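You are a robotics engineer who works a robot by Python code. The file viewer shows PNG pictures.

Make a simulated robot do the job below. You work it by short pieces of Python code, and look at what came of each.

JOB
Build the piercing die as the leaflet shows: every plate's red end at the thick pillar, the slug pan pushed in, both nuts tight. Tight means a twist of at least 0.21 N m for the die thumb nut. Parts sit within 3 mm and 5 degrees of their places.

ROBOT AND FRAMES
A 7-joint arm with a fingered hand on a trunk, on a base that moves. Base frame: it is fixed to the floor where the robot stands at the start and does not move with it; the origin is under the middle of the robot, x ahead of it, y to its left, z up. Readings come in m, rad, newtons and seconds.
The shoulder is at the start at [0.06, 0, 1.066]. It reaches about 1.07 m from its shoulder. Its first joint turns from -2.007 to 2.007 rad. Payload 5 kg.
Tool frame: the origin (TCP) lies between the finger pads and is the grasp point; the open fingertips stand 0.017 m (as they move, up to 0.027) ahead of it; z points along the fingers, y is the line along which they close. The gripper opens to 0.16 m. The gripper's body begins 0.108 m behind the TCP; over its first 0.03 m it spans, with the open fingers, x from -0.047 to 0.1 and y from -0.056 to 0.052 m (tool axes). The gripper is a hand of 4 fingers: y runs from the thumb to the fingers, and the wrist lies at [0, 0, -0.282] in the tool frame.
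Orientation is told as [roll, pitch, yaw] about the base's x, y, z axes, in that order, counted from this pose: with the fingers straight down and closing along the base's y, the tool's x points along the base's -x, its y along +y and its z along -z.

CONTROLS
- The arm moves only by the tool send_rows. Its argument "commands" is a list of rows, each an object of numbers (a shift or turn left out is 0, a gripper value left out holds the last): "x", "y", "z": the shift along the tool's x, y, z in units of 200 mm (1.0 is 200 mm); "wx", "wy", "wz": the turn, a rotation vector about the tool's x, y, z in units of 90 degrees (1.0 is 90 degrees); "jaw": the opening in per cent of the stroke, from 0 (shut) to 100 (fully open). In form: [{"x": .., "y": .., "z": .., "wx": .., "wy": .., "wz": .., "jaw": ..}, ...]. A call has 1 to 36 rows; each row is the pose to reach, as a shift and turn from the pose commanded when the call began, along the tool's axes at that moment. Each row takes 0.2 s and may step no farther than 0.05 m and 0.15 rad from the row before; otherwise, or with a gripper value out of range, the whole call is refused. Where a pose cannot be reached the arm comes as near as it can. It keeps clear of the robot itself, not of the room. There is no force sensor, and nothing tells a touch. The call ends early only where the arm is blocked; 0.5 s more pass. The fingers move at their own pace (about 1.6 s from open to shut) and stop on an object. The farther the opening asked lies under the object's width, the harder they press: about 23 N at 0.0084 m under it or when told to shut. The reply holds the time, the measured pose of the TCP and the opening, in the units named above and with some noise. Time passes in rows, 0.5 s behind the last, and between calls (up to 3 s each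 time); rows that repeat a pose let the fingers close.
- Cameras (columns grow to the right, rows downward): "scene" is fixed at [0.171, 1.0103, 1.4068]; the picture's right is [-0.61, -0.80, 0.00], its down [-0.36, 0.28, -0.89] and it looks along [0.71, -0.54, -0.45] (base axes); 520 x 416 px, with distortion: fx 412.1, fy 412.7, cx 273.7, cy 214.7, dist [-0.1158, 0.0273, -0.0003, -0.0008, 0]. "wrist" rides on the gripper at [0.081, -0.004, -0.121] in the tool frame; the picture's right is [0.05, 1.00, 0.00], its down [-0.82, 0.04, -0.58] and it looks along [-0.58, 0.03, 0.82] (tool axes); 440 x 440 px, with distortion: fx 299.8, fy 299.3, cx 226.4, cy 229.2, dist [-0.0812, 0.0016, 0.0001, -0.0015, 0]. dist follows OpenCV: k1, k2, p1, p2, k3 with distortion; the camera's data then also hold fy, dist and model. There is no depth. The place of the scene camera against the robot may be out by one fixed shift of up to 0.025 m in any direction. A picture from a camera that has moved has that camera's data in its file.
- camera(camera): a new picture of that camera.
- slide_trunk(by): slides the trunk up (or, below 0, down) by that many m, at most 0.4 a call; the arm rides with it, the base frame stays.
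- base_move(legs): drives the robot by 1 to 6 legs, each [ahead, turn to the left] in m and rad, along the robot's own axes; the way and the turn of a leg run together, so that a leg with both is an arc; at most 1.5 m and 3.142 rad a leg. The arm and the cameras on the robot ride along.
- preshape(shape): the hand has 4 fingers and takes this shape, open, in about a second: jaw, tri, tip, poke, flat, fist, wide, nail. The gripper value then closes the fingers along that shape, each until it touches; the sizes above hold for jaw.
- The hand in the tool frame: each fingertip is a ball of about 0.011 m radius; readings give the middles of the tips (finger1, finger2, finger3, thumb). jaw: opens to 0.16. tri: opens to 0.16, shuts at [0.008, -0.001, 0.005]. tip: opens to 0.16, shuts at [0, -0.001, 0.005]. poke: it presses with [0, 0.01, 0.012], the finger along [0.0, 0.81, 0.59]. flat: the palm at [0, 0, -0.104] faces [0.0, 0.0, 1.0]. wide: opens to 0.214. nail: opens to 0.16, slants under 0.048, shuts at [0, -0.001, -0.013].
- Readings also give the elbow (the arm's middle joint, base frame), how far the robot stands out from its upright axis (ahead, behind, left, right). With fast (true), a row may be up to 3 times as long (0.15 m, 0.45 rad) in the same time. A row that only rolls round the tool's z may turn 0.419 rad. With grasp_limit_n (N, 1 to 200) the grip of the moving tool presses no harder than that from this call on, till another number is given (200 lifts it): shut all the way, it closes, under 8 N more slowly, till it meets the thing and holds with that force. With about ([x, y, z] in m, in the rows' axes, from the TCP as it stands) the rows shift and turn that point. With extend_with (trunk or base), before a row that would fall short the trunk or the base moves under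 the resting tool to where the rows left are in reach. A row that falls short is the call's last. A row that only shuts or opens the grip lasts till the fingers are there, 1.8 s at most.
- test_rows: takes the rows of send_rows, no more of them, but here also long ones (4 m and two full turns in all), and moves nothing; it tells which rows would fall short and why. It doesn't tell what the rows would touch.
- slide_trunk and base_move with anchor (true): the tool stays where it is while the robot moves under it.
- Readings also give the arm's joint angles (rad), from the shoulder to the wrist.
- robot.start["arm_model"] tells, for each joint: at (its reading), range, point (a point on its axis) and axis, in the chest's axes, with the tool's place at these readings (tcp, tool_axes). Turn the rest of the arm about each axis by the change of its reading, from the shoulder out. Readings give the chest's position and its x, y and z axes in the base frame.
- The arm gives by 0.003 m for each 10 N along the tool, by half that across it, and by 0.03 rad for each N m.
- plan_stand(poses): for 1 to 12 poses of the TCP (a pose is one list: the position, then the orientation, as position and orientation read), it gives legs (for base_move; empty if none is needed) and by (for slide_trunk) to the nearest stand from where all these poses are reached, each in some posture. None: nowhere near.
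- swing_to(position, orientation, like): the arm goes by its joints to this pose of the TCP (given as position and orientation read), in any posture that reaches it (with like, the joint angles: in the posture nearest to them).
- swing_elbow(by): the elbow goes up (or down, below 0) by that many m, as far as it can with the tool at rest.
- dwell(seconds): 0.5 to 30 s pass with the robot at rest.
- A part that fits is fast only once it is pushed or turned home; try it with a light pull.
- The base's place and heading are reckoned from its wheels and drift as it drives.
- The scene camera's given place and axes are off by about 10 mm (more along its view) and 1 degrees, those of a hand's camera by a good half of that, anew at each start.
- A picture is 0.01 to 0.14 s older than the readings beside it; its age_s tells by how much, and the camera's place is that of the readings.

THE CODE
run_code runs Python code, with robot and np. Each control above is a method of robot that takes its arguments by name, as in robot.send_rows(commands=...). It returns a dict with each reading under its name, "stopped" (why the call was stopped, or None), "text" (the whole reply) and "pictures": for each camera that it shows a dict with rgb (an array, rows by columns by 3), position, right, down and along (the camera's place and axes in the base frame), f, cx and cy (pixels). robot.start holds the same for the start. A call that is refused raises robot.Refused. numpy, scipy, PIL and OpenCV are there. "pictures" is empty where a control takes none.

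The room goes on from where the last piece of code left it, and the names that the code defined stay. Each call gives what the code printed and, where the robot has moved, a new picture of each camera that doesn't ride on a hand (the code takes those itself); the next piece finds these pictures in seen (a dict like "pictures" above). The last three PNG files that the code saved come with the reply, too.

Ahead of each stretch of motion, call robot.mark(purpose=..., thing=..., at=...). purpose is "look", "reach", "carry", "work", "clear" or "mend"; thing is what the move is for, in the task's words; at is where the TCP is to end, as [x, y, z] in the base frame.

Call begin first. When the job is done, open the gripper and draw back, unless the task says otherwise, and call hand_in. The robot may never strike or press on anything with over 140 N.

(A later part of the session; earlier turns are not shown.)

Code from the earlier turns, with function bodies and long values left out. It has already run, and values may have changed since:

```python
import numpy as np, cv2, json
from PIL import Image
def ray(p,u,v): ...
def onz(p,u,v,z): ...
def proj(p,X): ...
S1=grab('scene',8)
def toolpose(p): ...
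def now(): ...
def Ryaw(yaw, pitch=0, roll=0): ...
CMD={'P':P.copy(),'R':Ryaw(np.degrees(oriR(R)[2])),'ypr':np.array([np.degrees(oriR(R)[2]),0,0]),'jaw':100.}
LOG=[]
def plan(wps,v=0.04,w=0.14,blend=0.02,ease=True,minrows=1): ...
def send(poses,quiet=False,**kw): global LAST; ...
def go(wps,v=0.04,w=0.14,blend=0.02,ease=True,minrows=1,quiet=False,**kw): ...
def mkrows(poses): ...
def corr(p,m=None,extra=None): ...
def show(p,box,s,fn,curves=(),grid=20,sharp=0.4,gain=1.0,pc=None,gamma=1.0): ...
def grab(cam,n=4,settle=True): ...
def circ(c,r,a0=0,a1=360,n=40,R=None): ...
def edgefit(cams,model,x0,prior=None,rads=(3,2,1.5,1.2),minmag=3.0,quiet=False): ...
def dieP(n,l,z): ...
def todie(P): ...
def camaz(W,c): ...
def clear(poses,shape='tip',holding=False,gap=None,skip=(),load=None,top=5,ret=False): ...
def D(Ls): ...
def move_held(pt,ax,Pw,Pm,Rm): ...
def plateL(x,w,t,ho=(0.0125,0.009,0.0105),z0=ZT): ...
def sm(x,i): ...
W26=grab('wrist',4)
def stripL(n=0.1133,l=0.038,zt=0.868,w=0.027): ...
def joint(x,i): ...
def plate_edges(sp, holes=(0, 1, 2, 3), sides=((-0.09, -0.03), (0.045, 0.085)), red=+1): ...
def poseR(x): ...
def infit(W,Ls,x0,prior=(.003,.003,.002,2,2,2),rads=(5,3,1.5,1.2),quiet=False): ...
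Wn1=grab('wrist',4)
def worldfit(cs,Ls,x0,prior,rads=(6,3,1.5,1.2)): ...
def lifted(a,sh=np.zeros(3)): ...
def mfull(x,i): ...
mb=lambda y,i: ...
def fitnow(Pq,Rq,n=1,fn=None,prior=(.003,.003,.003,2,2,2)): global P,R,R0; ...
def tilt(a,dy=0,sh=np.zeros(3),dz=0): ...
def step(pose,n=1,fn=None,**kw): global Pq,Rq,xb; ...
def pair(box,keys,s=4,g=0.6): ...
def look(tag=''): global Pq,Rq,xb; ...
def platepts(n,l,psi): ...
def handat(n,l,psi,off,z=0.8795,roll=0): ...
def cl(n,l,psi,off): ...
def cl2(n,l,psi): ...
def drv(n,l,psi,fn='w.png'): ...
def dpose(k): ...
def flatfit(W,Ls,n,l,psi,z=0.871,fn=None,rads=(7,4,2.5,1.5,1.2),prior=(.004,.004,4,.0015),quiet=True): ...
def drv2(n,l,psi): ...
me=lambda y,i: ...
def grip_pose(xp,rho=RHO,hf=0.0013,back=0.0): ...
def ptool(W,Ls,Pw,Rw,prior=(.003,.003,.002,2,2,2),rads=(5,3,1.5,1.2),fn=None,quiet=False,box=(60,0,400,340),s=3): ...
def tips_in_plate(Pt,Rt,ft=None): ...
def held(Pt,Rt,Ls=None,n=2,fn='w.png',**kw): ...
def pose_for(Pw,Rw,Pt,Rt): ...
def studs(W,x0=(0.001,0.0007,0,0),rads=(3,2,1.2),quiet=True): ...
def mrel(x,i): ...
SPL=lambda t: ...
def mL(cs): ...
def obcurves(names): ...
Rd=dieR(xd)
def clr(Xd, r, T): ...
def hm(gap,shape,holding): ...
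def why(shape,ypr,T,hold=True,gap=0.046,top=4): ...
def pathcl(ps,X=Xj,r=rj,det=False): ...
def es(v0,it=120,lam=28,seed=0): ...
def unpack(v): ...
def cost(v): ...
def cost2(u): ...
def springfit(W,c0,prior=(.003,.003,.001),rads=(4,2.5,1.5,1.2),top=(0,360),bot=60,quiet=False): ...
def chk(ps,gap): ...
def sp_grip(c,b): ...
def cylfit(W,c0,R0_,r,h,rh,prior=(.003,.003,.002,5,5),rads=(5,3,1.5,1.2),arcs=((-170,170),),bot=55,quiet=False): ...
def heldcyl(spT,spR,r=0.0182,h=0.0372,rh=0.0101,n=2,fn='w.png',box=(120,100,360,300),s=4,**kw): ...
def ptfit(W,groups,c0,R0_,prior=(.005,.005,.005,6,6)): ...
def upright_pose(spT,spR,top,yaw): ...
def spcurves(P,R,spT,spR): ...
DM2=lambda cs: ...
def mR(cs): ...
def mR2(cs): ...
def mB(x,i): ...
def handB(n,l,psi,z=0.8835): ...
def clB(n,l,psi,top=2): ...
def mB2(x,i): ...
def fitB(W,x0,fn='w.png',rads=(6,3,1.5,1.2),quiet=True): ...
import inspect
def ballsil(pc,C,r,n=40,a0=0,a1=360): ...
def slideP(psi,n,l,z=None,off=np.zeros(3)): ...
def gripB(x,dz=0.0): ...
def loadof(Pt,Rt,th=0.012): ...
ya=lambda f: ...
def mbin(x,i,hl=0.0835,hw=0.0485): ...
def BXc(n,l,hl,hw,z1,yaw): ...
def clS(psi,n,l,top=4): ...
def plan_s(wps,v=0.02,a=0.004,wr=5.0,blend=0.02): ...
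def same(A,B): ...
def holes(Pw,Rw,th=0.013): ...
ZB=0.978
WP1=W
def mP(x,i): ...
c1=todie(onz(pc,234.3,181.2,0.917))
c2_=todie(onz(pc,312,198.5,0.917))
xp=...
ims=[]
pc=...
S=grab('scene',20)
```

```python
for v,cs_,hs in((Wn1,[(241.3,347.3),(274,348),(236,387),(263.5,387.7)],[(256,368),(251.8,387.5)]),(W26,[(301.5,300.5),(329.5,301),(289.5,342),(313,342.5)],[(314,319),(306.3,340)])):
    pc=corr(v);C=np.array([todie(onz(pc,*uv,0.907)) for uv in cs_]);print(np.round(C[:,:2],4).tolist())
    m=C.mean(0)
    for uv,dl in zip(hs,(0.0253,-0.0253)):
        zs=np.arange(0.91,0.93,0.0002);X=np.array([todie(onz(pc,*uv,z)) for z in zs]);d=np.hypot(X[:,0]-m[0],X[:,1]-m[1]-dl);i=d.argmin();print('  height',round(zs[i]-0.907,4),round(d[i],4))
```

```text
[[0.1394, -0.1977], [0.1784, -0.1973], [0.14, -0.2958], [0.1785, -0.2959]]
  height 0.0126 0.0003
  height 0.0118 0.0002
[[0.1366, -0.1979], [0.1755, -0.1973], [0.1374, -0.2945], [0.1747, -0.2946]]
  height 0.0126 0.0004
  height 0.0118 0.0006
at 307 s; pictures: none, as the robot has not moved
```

```python
YP=-225.0
PU=[np.array([0.1605,-0.2248]),np.array([0.1603,-0.2754])]
hv=dieP(*PU[0],0.932)+Ryaw(YP,0,0)@np.array([0,0.001,0])
sv=CMD['jaw'];CMD['jaw']=100
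ps=plan([(hv+[0,0,0.022],[YP+8,0,0],16),(hv,[YP,0,0],16)],v=0.012,w=0.139,blend=0.01)
CMD['jaw']=sv
ps=[(p,y,float(max(16,100-84*(i+1)/4))) for i,(p,y,j) in enumerate(ps)]
clear(ps,'tip',top=5)
t=robot.test_rows(commands=mkrows(ps))['text'];print(t)
if t.startswith('every'):
    robot.mark(purpose='reach',thing='punch',at=dieP(*PU[0],0.907).tolist())
    r=robot.preshape(shape='nail');LAST=r;CMD['jaw']=100
    send(ps)
    W=grab('wrist',4);show(W,(0,0,440,440),2,'w.png',gamma=0.7)
    S=grab('scene',10);show(S,(255,170,335,245),10,'s.png',gamma=0.7)
```

```text
clear: [('punchL', 6, 'f2', 10), ('holder', 8, 'f2', 10), ('punchR', 21, 'f2', 2), ('shank', 22, 'thumb', 0), ('bin', 37, 'f1', 10)] rows 11
every row is in reach
fingertips at the last pose, as now bent (base frame): [[0.849, 0.316, 0.946], [0.9, 0.41, 0.928], [0.808, 0.361, 0.943], [0.935, 0.445, 0.929]]
t 310.4 cmd [0.9132 0.425  0.932 ] [-225.    0.    0.] | err mm [ 0.9 -1.4 -0.4] rot mrad [ 0.3 -0.9 -1.4] gap 0.027
   q [0.225, 0.609, 0.356, 1.265, -0.665, 1.552, 2.278] tips [[0.0303, 0.1244, -0.0143], [-0.0003, 0.0223, -0.0117], [-0.0299, 0.123, -0.015], [-0.0006, -0.0258, -0.0138]] read-cam [ 0.1 -0.1  1. ]
at 310 s; pictures: scene, w.png, s.png
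```

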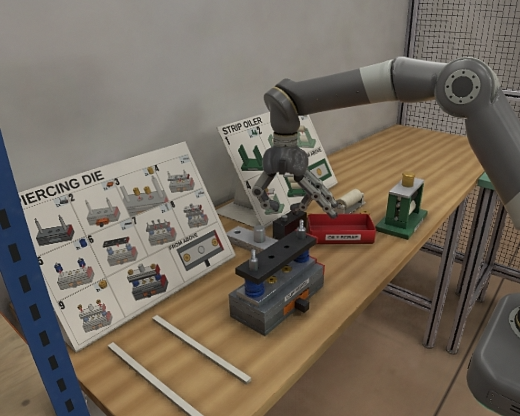

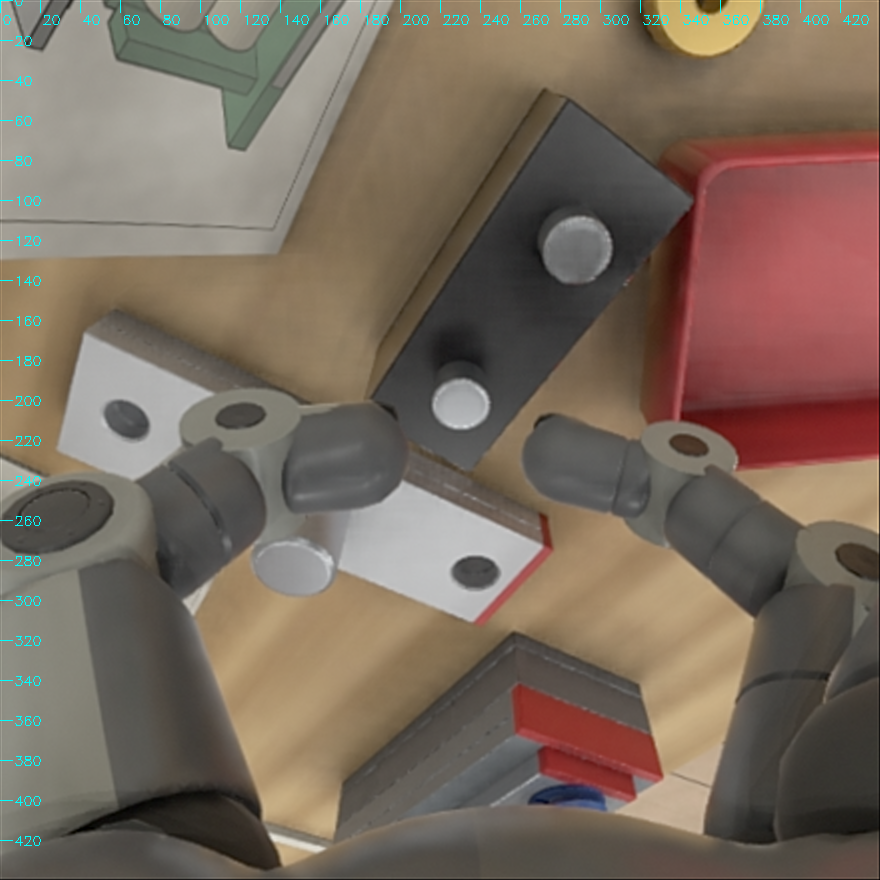

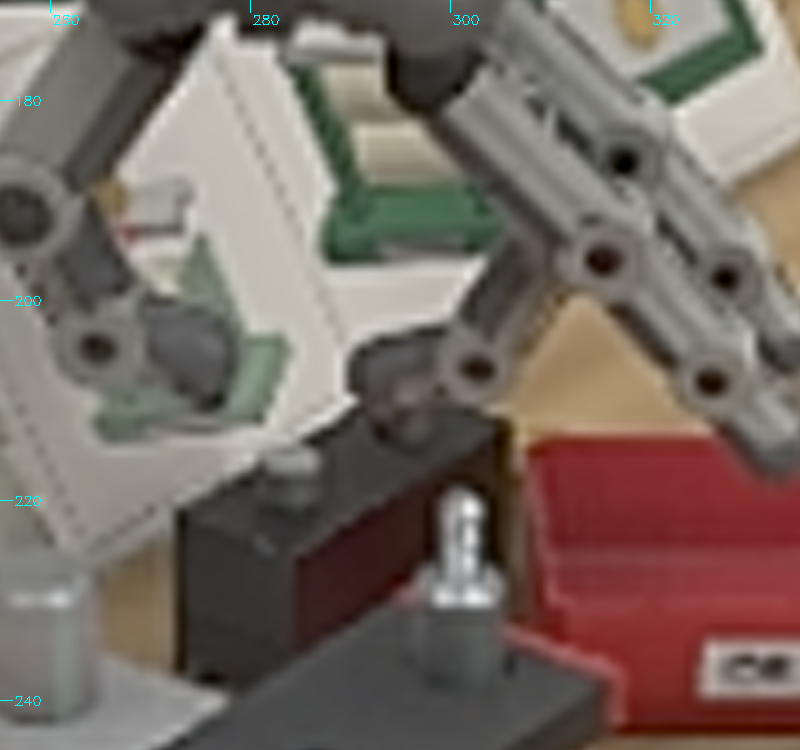

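```python
W=grab('wrist',12,False);WP2=W;P,R=toolpose(W);pc=corr(W)
ft=np.array(LAST['fingertips'])
cur=[ballsil(pc,P+R@ft[1],0.011),ballsil(pc,P+R@ft[3],0.013)]
a=show(W,(110,180,340,270),6,None,[],gamma=0.45,sharp=0.8);b=show(W,(110,180,340,270),6,None,cur,gamma=0.45)
Image.fromarray(np.vstack([a,b])).save('w.png')
S=grab('scene',30);Pc=P
cur=[ballsil(corr(S),P+R@ft[1],0.011),ballsil(corr(S),P+R@ft[3],0.013)]
a=show(S,(258,192,312,222),22,None,gamma=0.6,sharp=0.8);b=show(S,(258,192,312,222),22,None,cur,gamma=0.6)
Image.fromarray(np.vstack([a,b])).save('s.png')
def intool(pc,P,R,uv,ax,val):
    d=R.T@ray(pc,*uv);o=R.T@(pc['position']-P);return o+d*(val-o[ax])/d[ax]
for nm,uv in(('thumb joint',(120,207.5)),('finger joint',(343.5,222.3))): print(nm,[np.round(intool(pc,P,R,uv,0,x),4) for x in(0.011,0.014)])
```

```text
thumb joint [array([ 0.011 , -0.0503, -0.0162]), array([ 0.014 , -0.0484, -0.021 ])]
finger joint [array([ 0.011 ,  0.0475, -0.0193]), array([ 0.014 ,  0.0451, -0.0239])]
at 310 s; pictures: w.png, s.png
```

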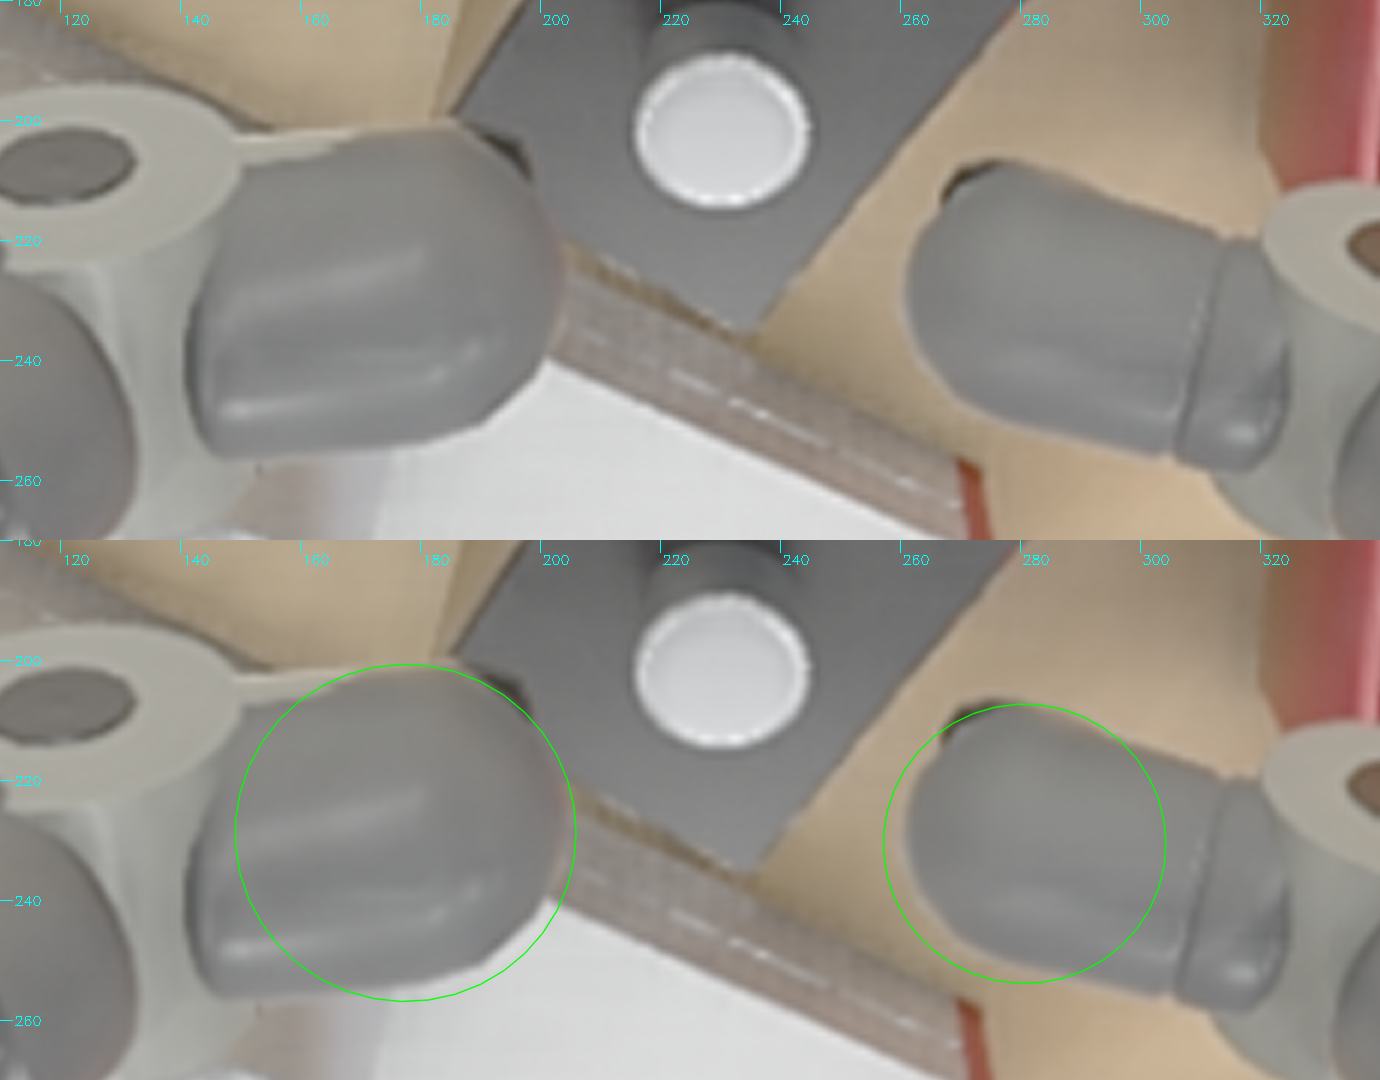

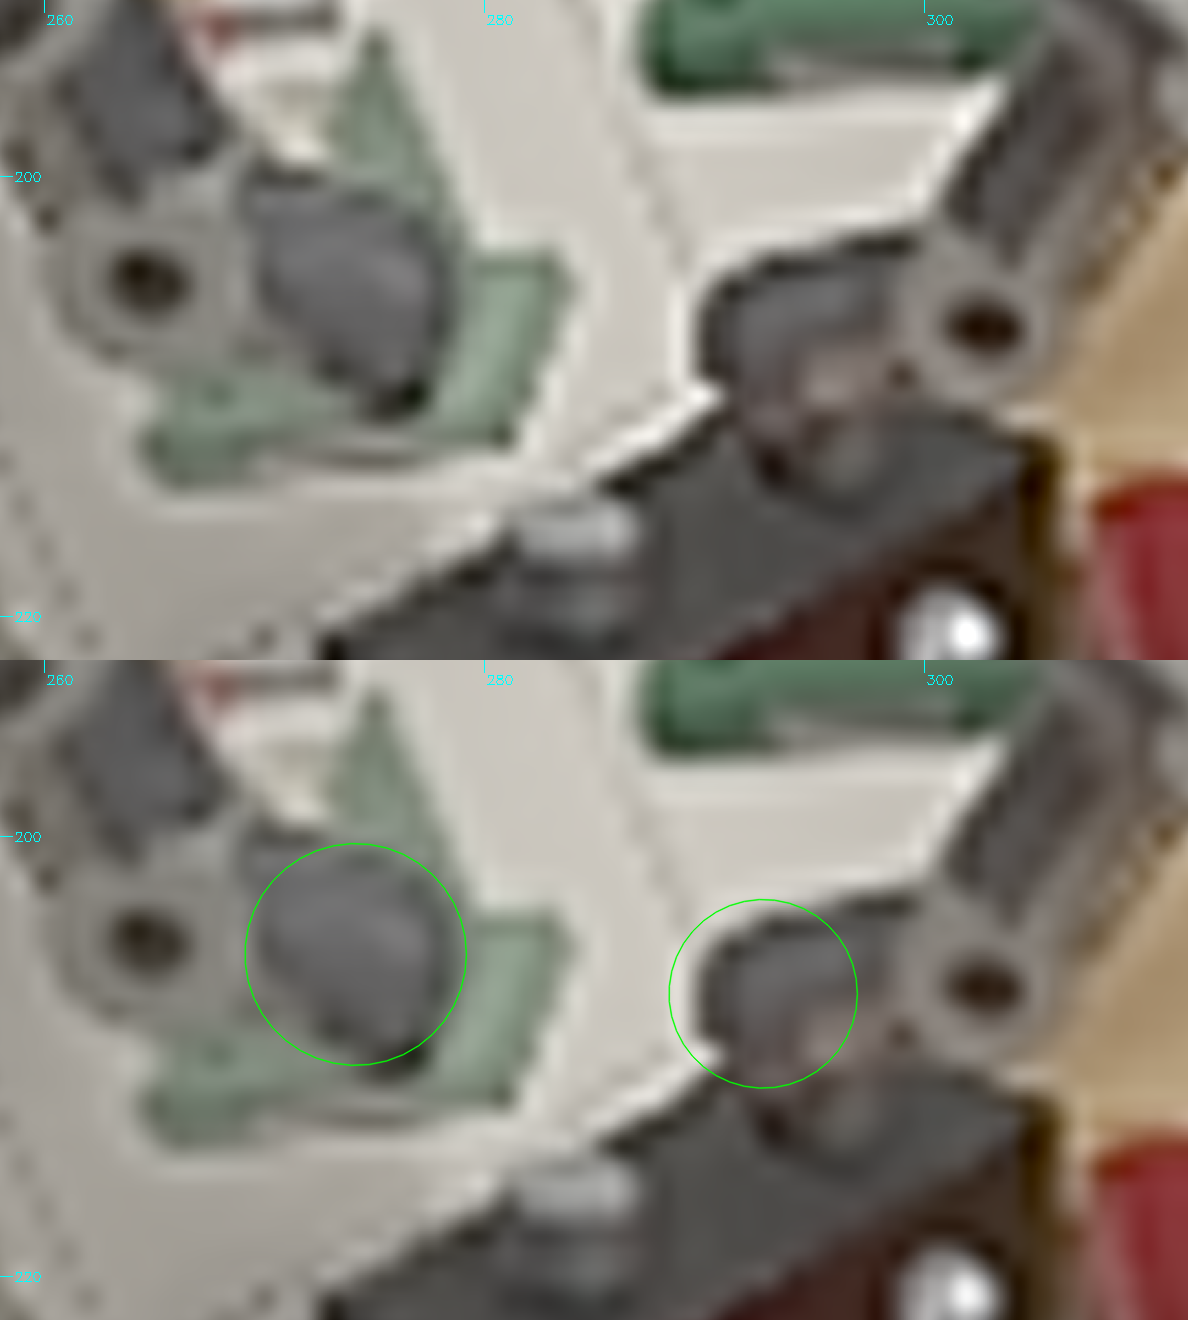

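```python
def headfit(W,c0,r=0.0077,h=0.0114,prior=(.003,.003,.002),arc=(0,360),bot=55,fn='w.png',quiet=True,box=(150,140,310,280),s=6,rads=(4,2,1.2)):
    pc=corr(W);az=camaz(W,c0)
    def m(x,i):
        c=c0+x;Ls=[circ(c,r,az+arc[0],az+arc[1],32)]
        if bot: Ls.append(circ(c-[0,0,h],r,az-bot,az+bot,14))
        return Ls
    x=edgefit([pc],m,np.zeros(3),prior=prior,rads=rads,quiet=quiet)
    P,R=toolpose(W);c=c0+x
    print('head',np.round(todie(c),4),'in tool',np.round(R.T@(c-P),4))
    if fn: show(W,box,s,fn,m(x,0),gamma=0.6)
    return c
# holder top from the corners, as a check of the height
pc=corr(WP2);C=[todie(onz(pc,*uv,0.907)) for uv in[(283.3,49.5),(346.3,100.7),(185.5,199.5),(235.5,236)]];print(np.round(C,4))
m=np.mean(C,0);zs=np.arange(0.912,0.926,0.0005)
for uv,dl in(((230.3,201.7),0.0253),((287.7,124.3),-0.0253)):
    X=np.array([todie(onz(pc,*uv,z)) for z in zs]);d=np.hypot(X[:,0]-m[0],X[:,1]-m[1]-dl);i=d.argmin();print(round(zs[i],4),round(d[i],4),np.round(X[i],4))
c=headfit(WP2,dieP(*PU[0],0.919),quiet=False)
```

```text
[[ 0.1807 -0.2991  0.907 ]
 [ 0.1415 -0.2988  0.907 ]
 [ 0.1802 -0.2075  0.907 ]
 [ 0.1413 -0.2014  0.907 ]]
0.919 0.0005 [ 0.1614 -0.2262  0.919 ]
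0.9185 0.0019 [ 0.1616 -0.2752  0.9185]
fit [ 0.0002 -0.0001 -0.002 ] sd [0.0002 0.0002 0.0005]
  med res px [(32, -0.01), (14, 0.1)]
head [ 0.1606 -0.2249  0.917 ] in tool [-0.0015 -0.0014  0.0146]
at 310 s; pictures: w.png
```

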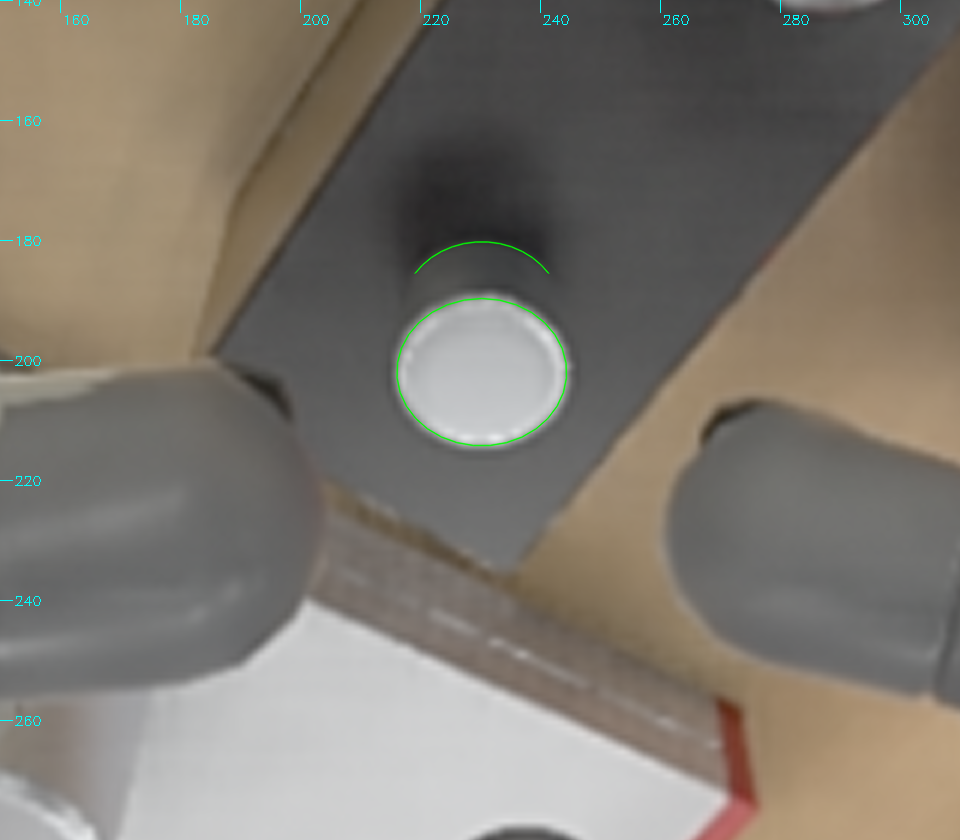

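```python
P,R=now()
tg=CMD['P']+R@np.array([-0.0012,-0.0005,0.0270])
go([(tg,None,None)],v=0.010)
W=grab('wrist',4);c=headfit(W,c,arc=(-60,60),bot=0,prior=(.002,.002,.0005),rads=(4,2,1.2))
c=headfit(W,c,prior=(.002,.002,.001),rads=(2,1.2))
```

```text
t 311.7 cmd [0.9128 0.4262 0.905 ] [-225.    0.    0.] | err mm [ 0.6 -0.1 -0.5] rot mrad [1.6 0.8 1.3] gap 0.0259
   q [0.243, 0.634, 0.386, 1.302, -0.667, 1.485, 2.323] tips [[0.0303, 0.1187, -0.0097], [-0.0006, 0.0238, -0.0113], [-0.03, 0.1249, -0.015], [-0.0006, -0.0258, -0.0138]] read-cam [ 1.2 -1.1  2.1]
head [ 0.1594 -0.2244  0.9165] in tool [-0.0001  0.0006 -0.012 ]
head [ 0.1587 -0.2234  0.9144] in tool [-0.0014  0.0008 -0.0098]
at 312 s; pictures: scene, w.png
```

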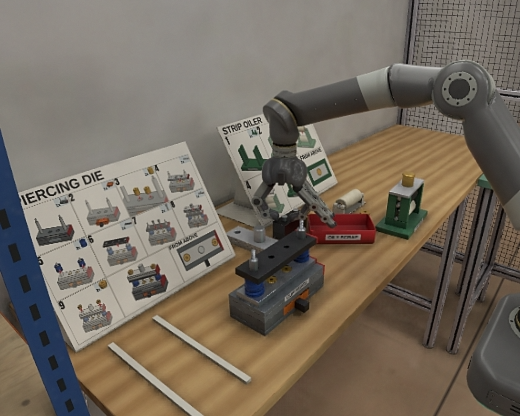

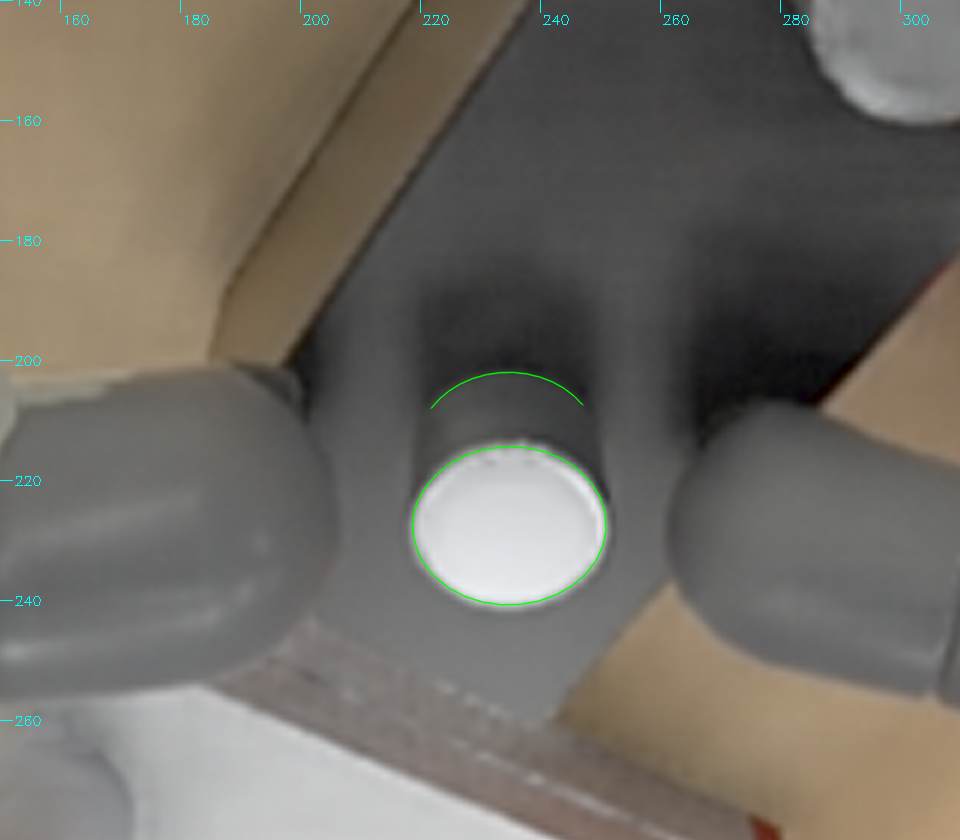

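```python
P,R=now()
tg=CMD['P']+R@np.array([0,0.0010,0.0013])
y=CMD['ypr'].copy()
send([(tg,y,16.0),(tg,y,0),(tg,y,0)],grasp_limit_n=8)
W=grab('wrist',4);c=headfit(W,dieP(0.160,-0.2246,0.9172),r=0.0075,prior=(.002,.002,.0005),rads=(4,2,1.2),bot=0)
```

```text
t 312.8 cmd [0.912  0.4255 0.9037] [-225.    0.    0.] | err mm [ 0.3 -0.   1. ] rot mrad [ 1.4 -1.5  0.6] gap 0.0133
   q [0.244, 0.63, 0.386, 1.306, -0.665, 1.482, 2.323] tips [[0.0303, 0.1187, -0.0097], [0.0, 0.0183, -0.0121], [-0.03, 0.1249, -0.015], [-0.0002, -0.0201, -0.0141]] read-cam [1.1 0.3 1.8]
head [ 0.1587 -0.2242  0.9153] in tool [-0.0005 -0.0001 -0.0106]
at 313 s; pictures: scene, w.png
```

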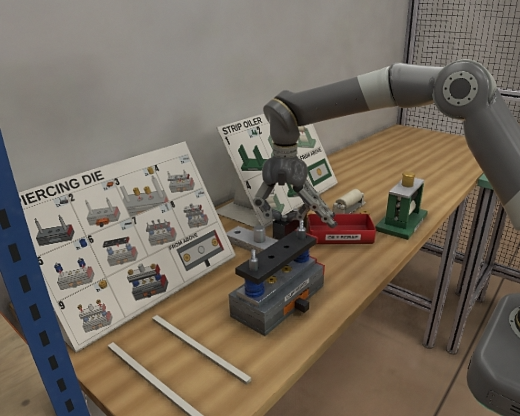

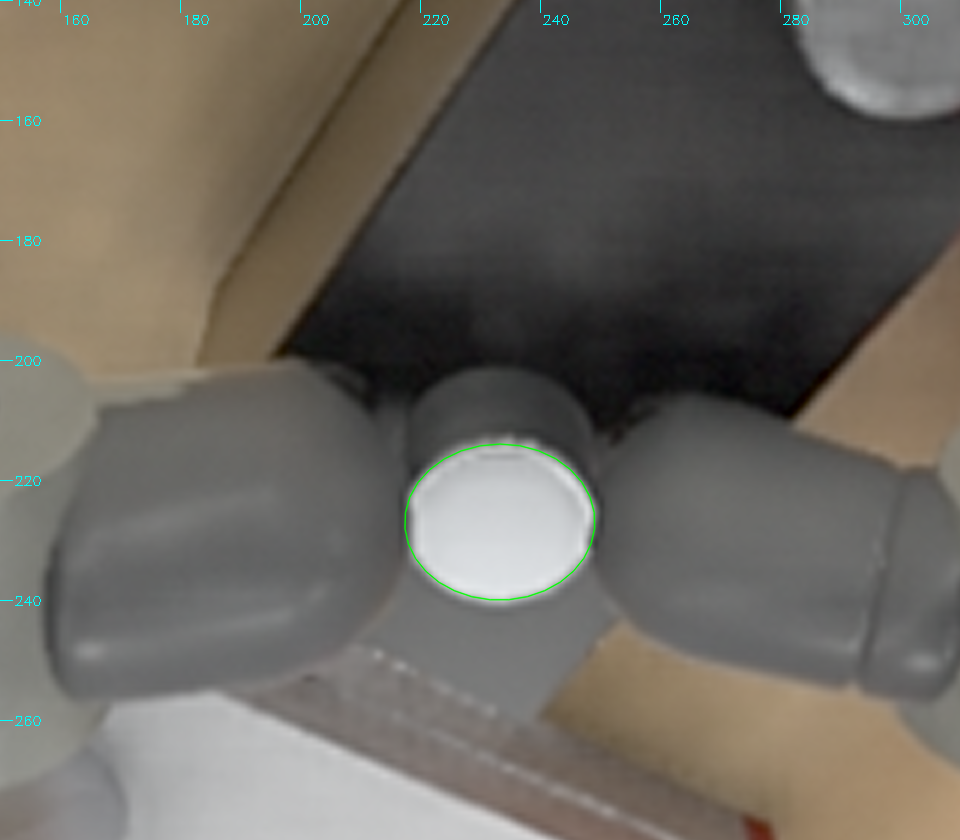

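```python
robot.mark(purpose='carry',thing='punch',at=dieP(0,0.024,0.978).tolist())
P0=CMD['P'].copy();y=CMD['ypr'].copy()
send([(P0+[0,0,d],y,0) for d in(0.003,0.009,0.017,0.024)])
W=grab('wrist',4);P,R=toolpose(W)
c=headfit(W,P+R@np.array([-0.0005,0,-0.0115]),r=0.0075,prior=(.002,.002,.0005),rads=(4,2,1.2),bot=0)
S=grab('scene',10);show(S,(255,170,335,245),10,'s.png',gamma=0.7)
```

```text
t 314.1 cmd [0.912  0.4255 0.9277] [-225.    0.    0.] | err mm [-0.7  1.2  0.7] rot mrad [ 1.4  1.3 -0.5] gap 0.0107
   q [0.236, 0.614, 0.377, 1.269, -0.675, 1.545, 2.29] tips [[0.0303, 0.0998, 0.0017], [0.0005, 0.0152, -0.0125], [-0.0295, 0.0981, 0.0036], [-0.0002, -0.019, -0.0134]] read-cam [ 1.8 -2.1 -0.2]
head [ 0.1584 -0.2223  0.9391] in tool [-0.0007 -0.0005 -0.0108]
at 314 s; pictures: scene, w.png, s.png
```

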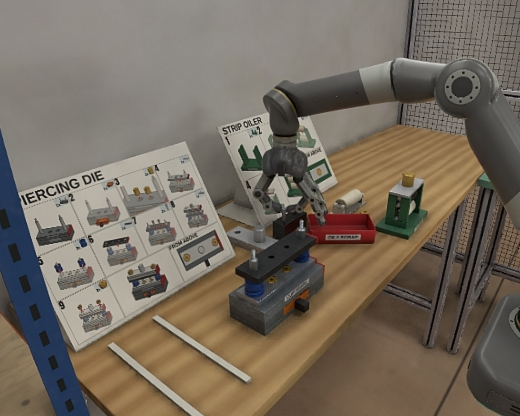

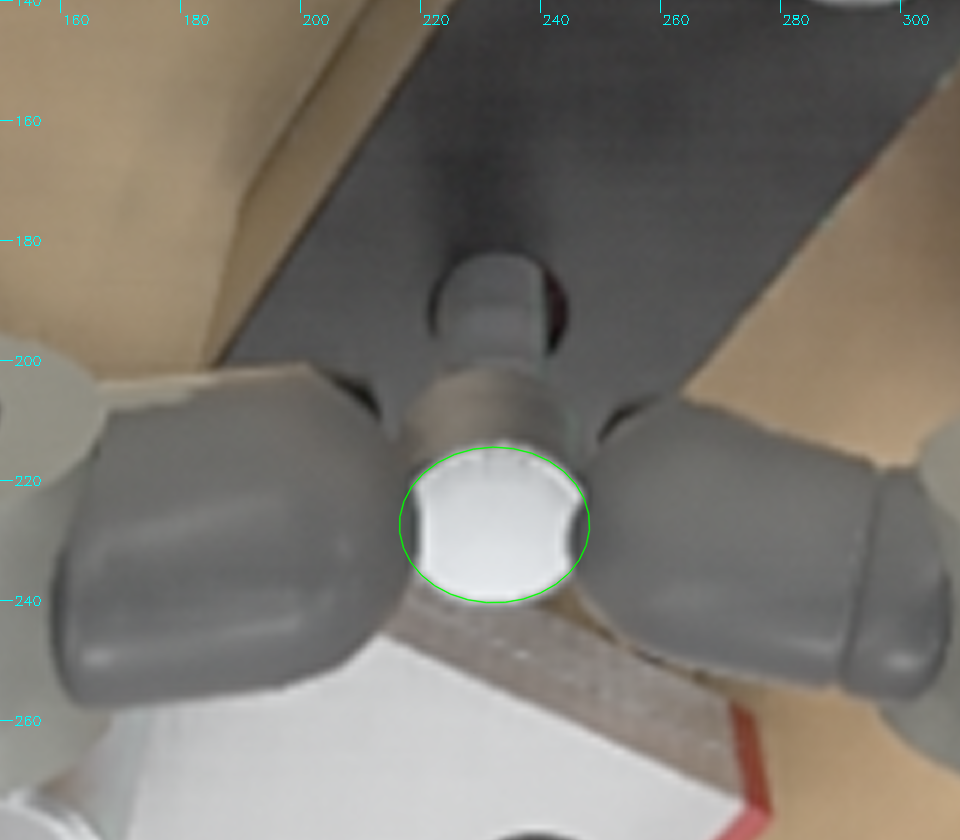

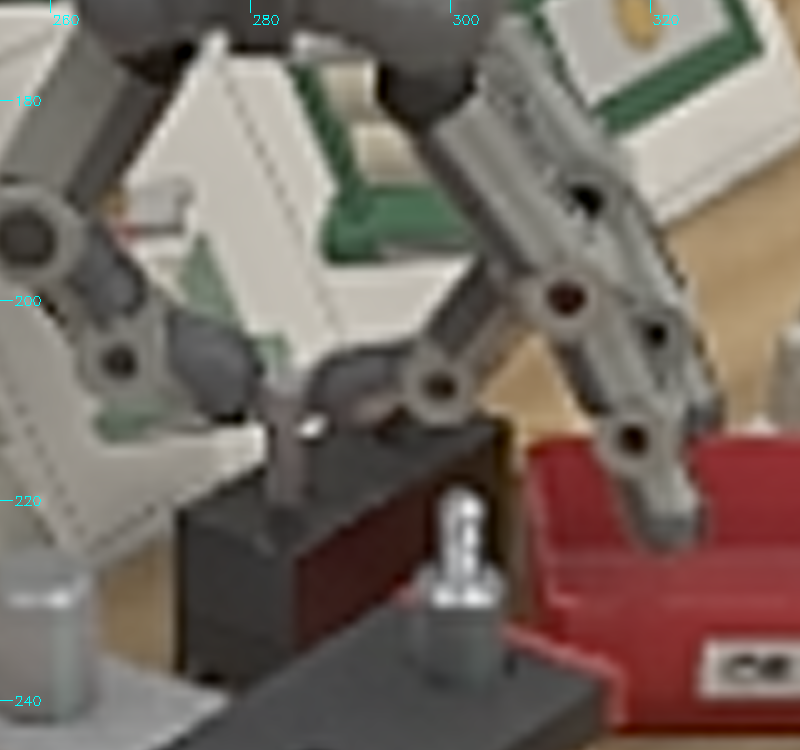

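```python
LP=(np.array([[0,-0.0005,z] for z in np.linspace(0,0.042,8)]),np.full(8,0.005))
hv=dieP(0.0008,0.0245,1.037)
wps=[(CMD['P']+[0,0,0.052],None,None),(dieP(0.10,-0.10,1.06),None,None),(dieP(0.015,0.018,1.06),None,None),(hv,None,None)]
ps=plan_s(wps,v=0.03,a=0.007,blend=0.025)
clear(ps,'tip',holding=True,gap=0.015,skip=('punchL','holder'),load=LP,top=5)
print([np.round(todie(p[0]),3).tolist() for p in ps[:5]])
t=robot.test_rows(commands=mkrows(ps))['text'];print(t)
if t.startswith('every'):
    send(ps)
    W=grab('wrist',6);show(W,(120,60,340,300),4,'w.png',gamma=0.6)
    S=grab('scene',10);show(S,(225,200,325,290),9,'s.png',gamma=0.6)
```

```text
clear: [('black', 12, 'load', 15), ('bin', 19, 'f1c', 0), ('pilL', 26, 'thumb', 15), ('punchR', 26, 'f2', 0), ('bench', 28, 'load', 0)] rows 16
[[0.159, -0.225, 0.935], [0.159, -0.225, 0.948], [0.158, -0.223, 0.969], [0.151, -0.208, 0.99], [0.14, -0.185, 1.005]]
every row is in reach
fingertips at the last pose, as now bent (base frame): [[0.647, 0.532, 1.035], [0.686, 0.614, 1.049], [0.606, 0.576, 1.034], [0.71, 0.638, 1.052]]
t 317.7 cmd [0.6948 0.6248 1.037 ] [-225.    0.    0.] | err mm [-1.2  0.8 -1.6] rot mrad [-0.2 -0.1 -2.1] gap 0.0106
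   q [-0.108, 0.29, 0.471, 1.478, -0.644, 1.684, 2.679] tips [[0.0301, 0.0951, 0.0036], [0.0005, 0.0152, -0.0125], [-0.0304, 0.0946, 0.0043], [-0.0002, -0.019, -0.0134]] read-cam [ 1.3 -3.   1.1]
at 318 s; pictures: scene, w.png, s.png
```

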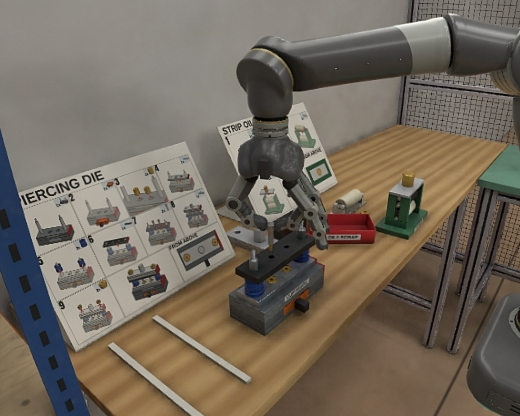

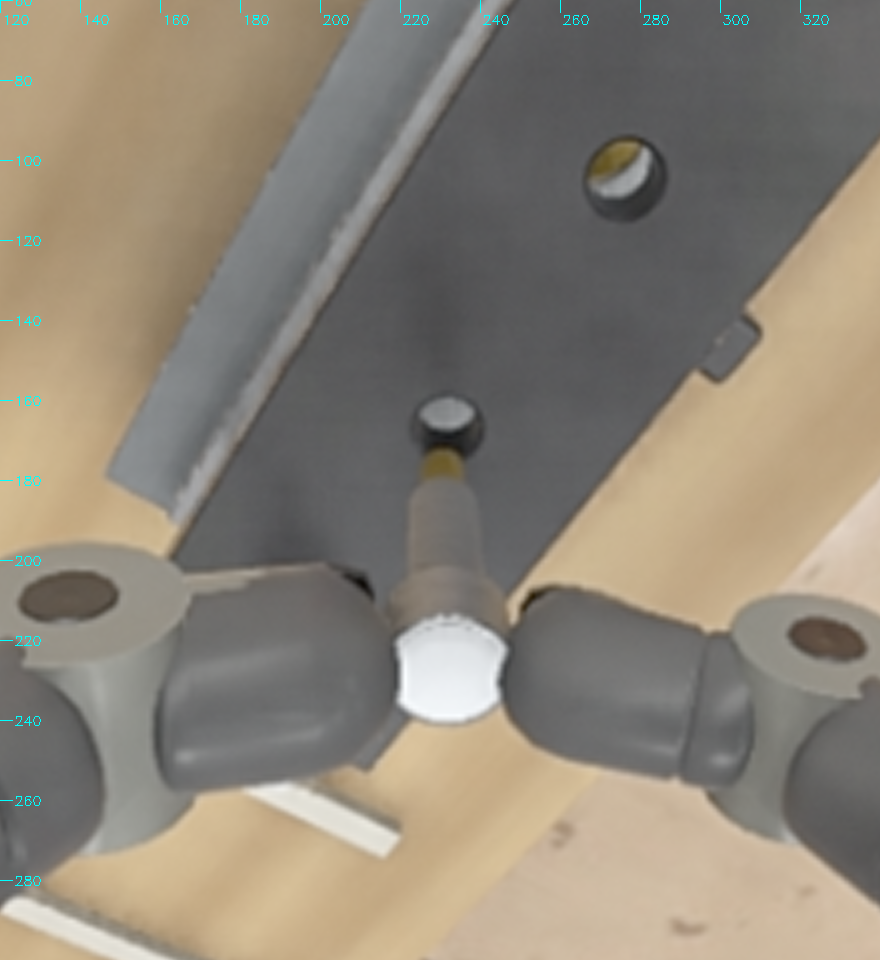

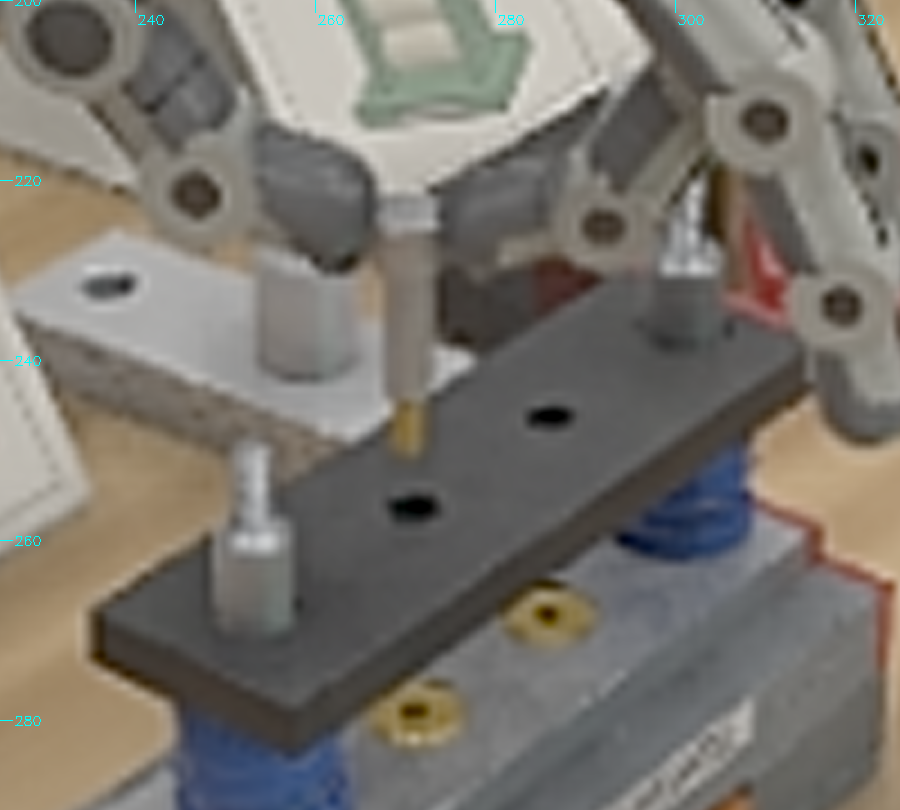

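```python
P,R=toolpose(W);pc=corr(W);sc=corr(S)
# hole fit
def holefit(W,x0=(0.0008,0.0005,ZB)):
    def m(x,i): return D([circ([x[0],x[1]+0.0239,x[2]],0.006,n=24),circ([x[0],x[1]-0.0239,x[2]],0.006,n=24)])
    x=edgefit([corr(W)],m,x0,prior=(.003,.003,.002),rads=(4,2,1.2),quiet=True);return x,m(x,0)
xh,ch=holefit(W);print('holes',xh)
c=headfit(W,P+R@np.array([-0.0005,-0.0005,-0.0115]),r=0.0075,prior=(.002,.002,.0005),rads=(4,2,1.2),bot=0,fn=None)
# lengths from the scene picture along the vertical through the head
zs=np.arange(0.97,1.06,0.0005);uv=proj(sc,np.c_[np.full(len(zs),c[0]),np.full(len(zs),c[1]),zs])
hs=proj(sc,dieP(xh[0],xh[1]+0.0239,xh[2])[None])[0];print('hole in scene',hs)
for v in(223.3,243.0,250.0): print(v,np.interp(v-(256.3-hs[1]),uv[::-1,1],zs[::-1]))
az=camaz(W,c)
def mp(x,i):
    top=c;ax=np.array([0,0,-1.])+R@np.array([x[0],x[1],0]);ax/=np.linalg.norm(ax)
    return [circ(top+ax*0.0114,0.0077,az-55,az+55,12),circ(top+ax*x[2],0.0051,az-80,az+80,12),circ(top+ax*x[3],0.0032,az-85,az+85,12)]
x=edgefit([pc],mp,[0,0,0.042,0.056],prior=(.05,.05,.001,.001),rads=(3,2,1.2))
show(W,(180,90,300,250),6,'w.png',mp(x,0)+ch,gamma=0.6)
```

```text
holes [0.0003 0.0021 0.9781]
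head [-0.0002  0.027   1.0452] in tool [-0.0012 -0.0007 -0.0098]
hole in scene [270.1732 256.1289]
223.3 1.0488769784423235
243.0 1.0077659503567118
250.0 0.9926558698322866
fit [ 0.0035 -0.0109  0.0417  0.0555] sd [0.0048 0.0013 0.0004 0.0006]
  med res px [(11, -0.06), (12, 0.02), (12, 0.02)]
at 318 s; pictures: w.png
```

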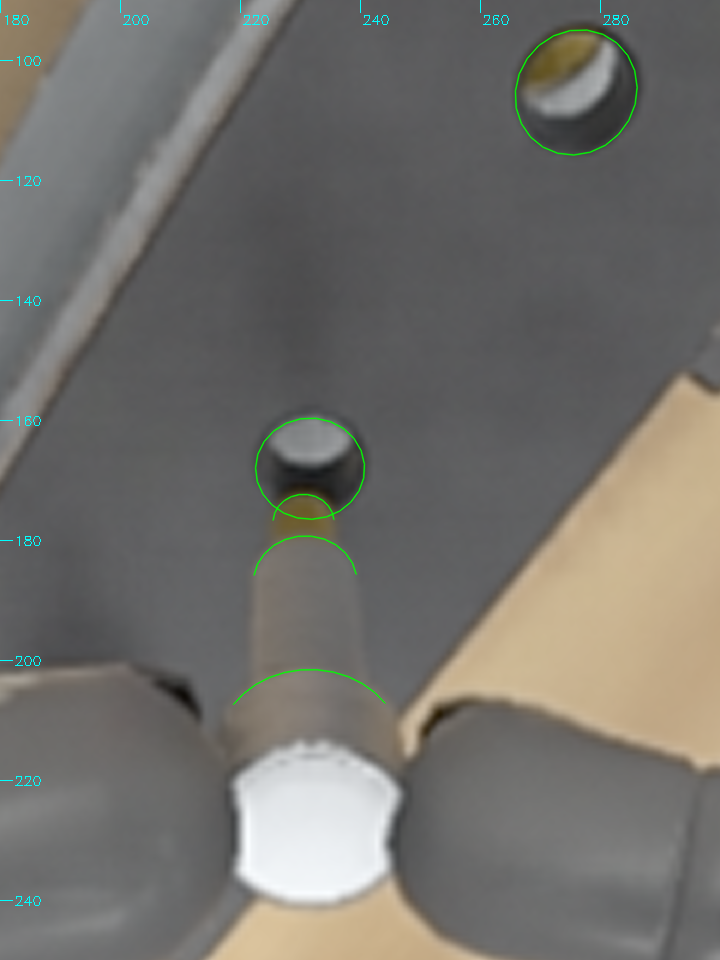

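```python
def punchoff(W,sgn,x0=(0.0003,0.0015,ZB),fn='w.png',both=True):
    P,R=toolpose(W);pc=corr(W)
    c0=P+R@np.array([0.0,-0.0007,-0.0118]);az=camaz(W,c0)
    zb=ZB
    def m(x,i):
        c=c0+R@np.array([x[3],x[4],0]);ax=np.array([0,0,-1.])+R@np.array([0,x[5],0])
        Ls=[circ(c,0.0074,az-45,az+45,10),circ(c,0.0074,az+135,az+225,10),circ(c+ax*0.0114,0.0077,az-55,az+55,12)]
        if c[2]-0.0417>x[2]+0.001: Ls.append(circ(c+ax*0.0417,0.0051,az-80,az+80,12))
        Ls+=D([circ([x[0],x[1]-sgn*0.0239,x[2]],0.006,n=24)]) if both else []
        Ls.append(circ(dieP(x[0],x[1]+sgn*0.0239,x[2]),0.006,az-75,az+75,14))
        return Ls
    x=edgefit([pc],m,np.r_[x0,0,0,-0.01],prior=(.002,.002,.0008,.002,.002,.02),rads=(3,2,1.2),quiet=True)
    c=c0+R@np.array([x[3],x[4],0]);sh=c+(np.array([0,0,-1.])+R@np.array([0,x[5],0]))*0.0417
    off=dieP(x[0],x[1]+sgn*0.0239,x[2])-sh
    print('fit',np.round(x,4),'hole - shoulder (die)',np.round(off@Rd,4))
    if fn: show(W,(170,90,310,260),6,fn,m(x,0),gamma=0.6)
    return off,x
go([(CMD['P']+[0,0,-0.023],None,None)],v=0.009)
W=grab('wrist',4);off,x=punchoff(W,1)
```

```text
t 318.7 cmd [0.6948 0.6248 1.014 ] [-225.    0.    0.] | err mm [0.8 0.3 0.1] rot mrad [0.2 0.3 0. ] gap 0.0106
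   q [-0.108, 0.298, 0.466, 1.522, -0.618, 1.616, 2.71] tips [[0.0301, 0.0951, 0.0036], [0.0005, 0.0152, -0.0125], [-0.0304, 0.0946, 0.0043], [-0.0002, -0.019, -0.0134]] read-cam [ 0.1 -2.3 -0.3]
fit [ 0.0002  0.0012  0.9781 -0.     -0.0001 -0.0062] hole - shoulder (die) [-0.0023  0.     -0.0061]
at 319 s; pictures: scene, w.png
```

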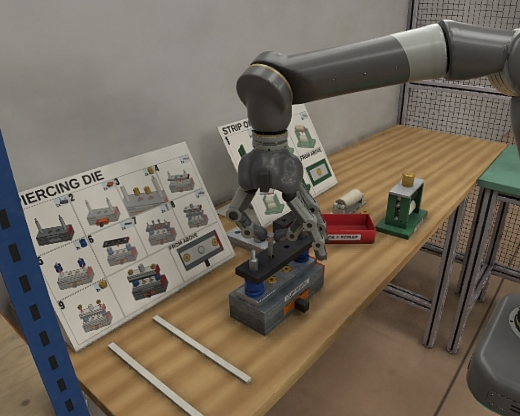

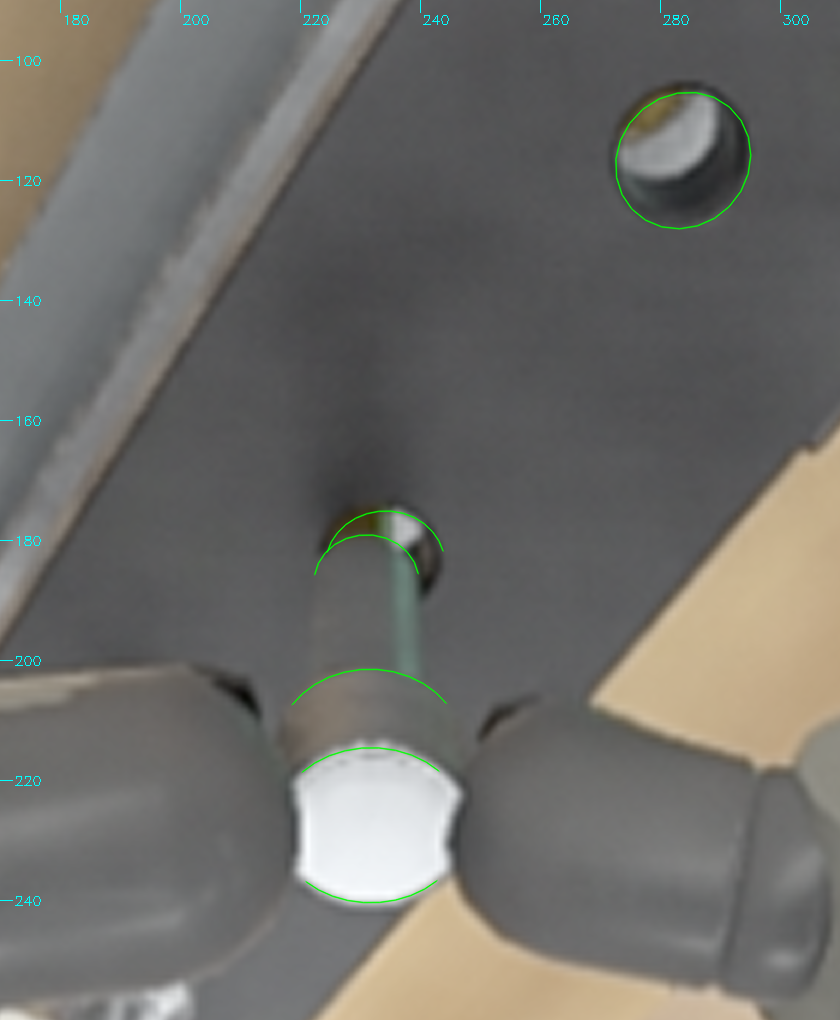

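```python
t1=CMD['P']+Rd@np.array([-0.0019,0,-0.001])
send([(t1,CMD['ypr'].copy(),0),(t1+[0,0,-0.004],CMD['ypr'].copy(),0),(t1+[0,0,-0.008],CMD['ypr'].copy(),0),(t1+[0,0,-0.012],CMD['ypr'].copy(),0)])
W=grab('wrist',4);off,x=punchoff(W,1)
```

```text
t 320.0 cmd [0.693  0.6243 1.001 ] [-225.    0.    0.] | err mm [-1.2  1.1 -0.3] rot mrad [1.  0.3 0.4] gap 0.0106
   q [-0.077, 0.304, 0.508, 1.557, -0.616, 1.574, 2.744] tips [[0.0301, 0.0951, 0.0036], [0.0005, 0.0152, -0.0125], [-0.0304, 0.0946, 0.0043], [-0.0002, -0.019, -0.0134]] read-cam [ 1.5 -1.6  0.3]
fit [-0.0006  0.0016  0.9781  0.0001 -0.     -0.0101] hole - shoulder (die) [ 0.0003 -0.0008  0.0073]
at 320 s; pictures: scene, w.png
```

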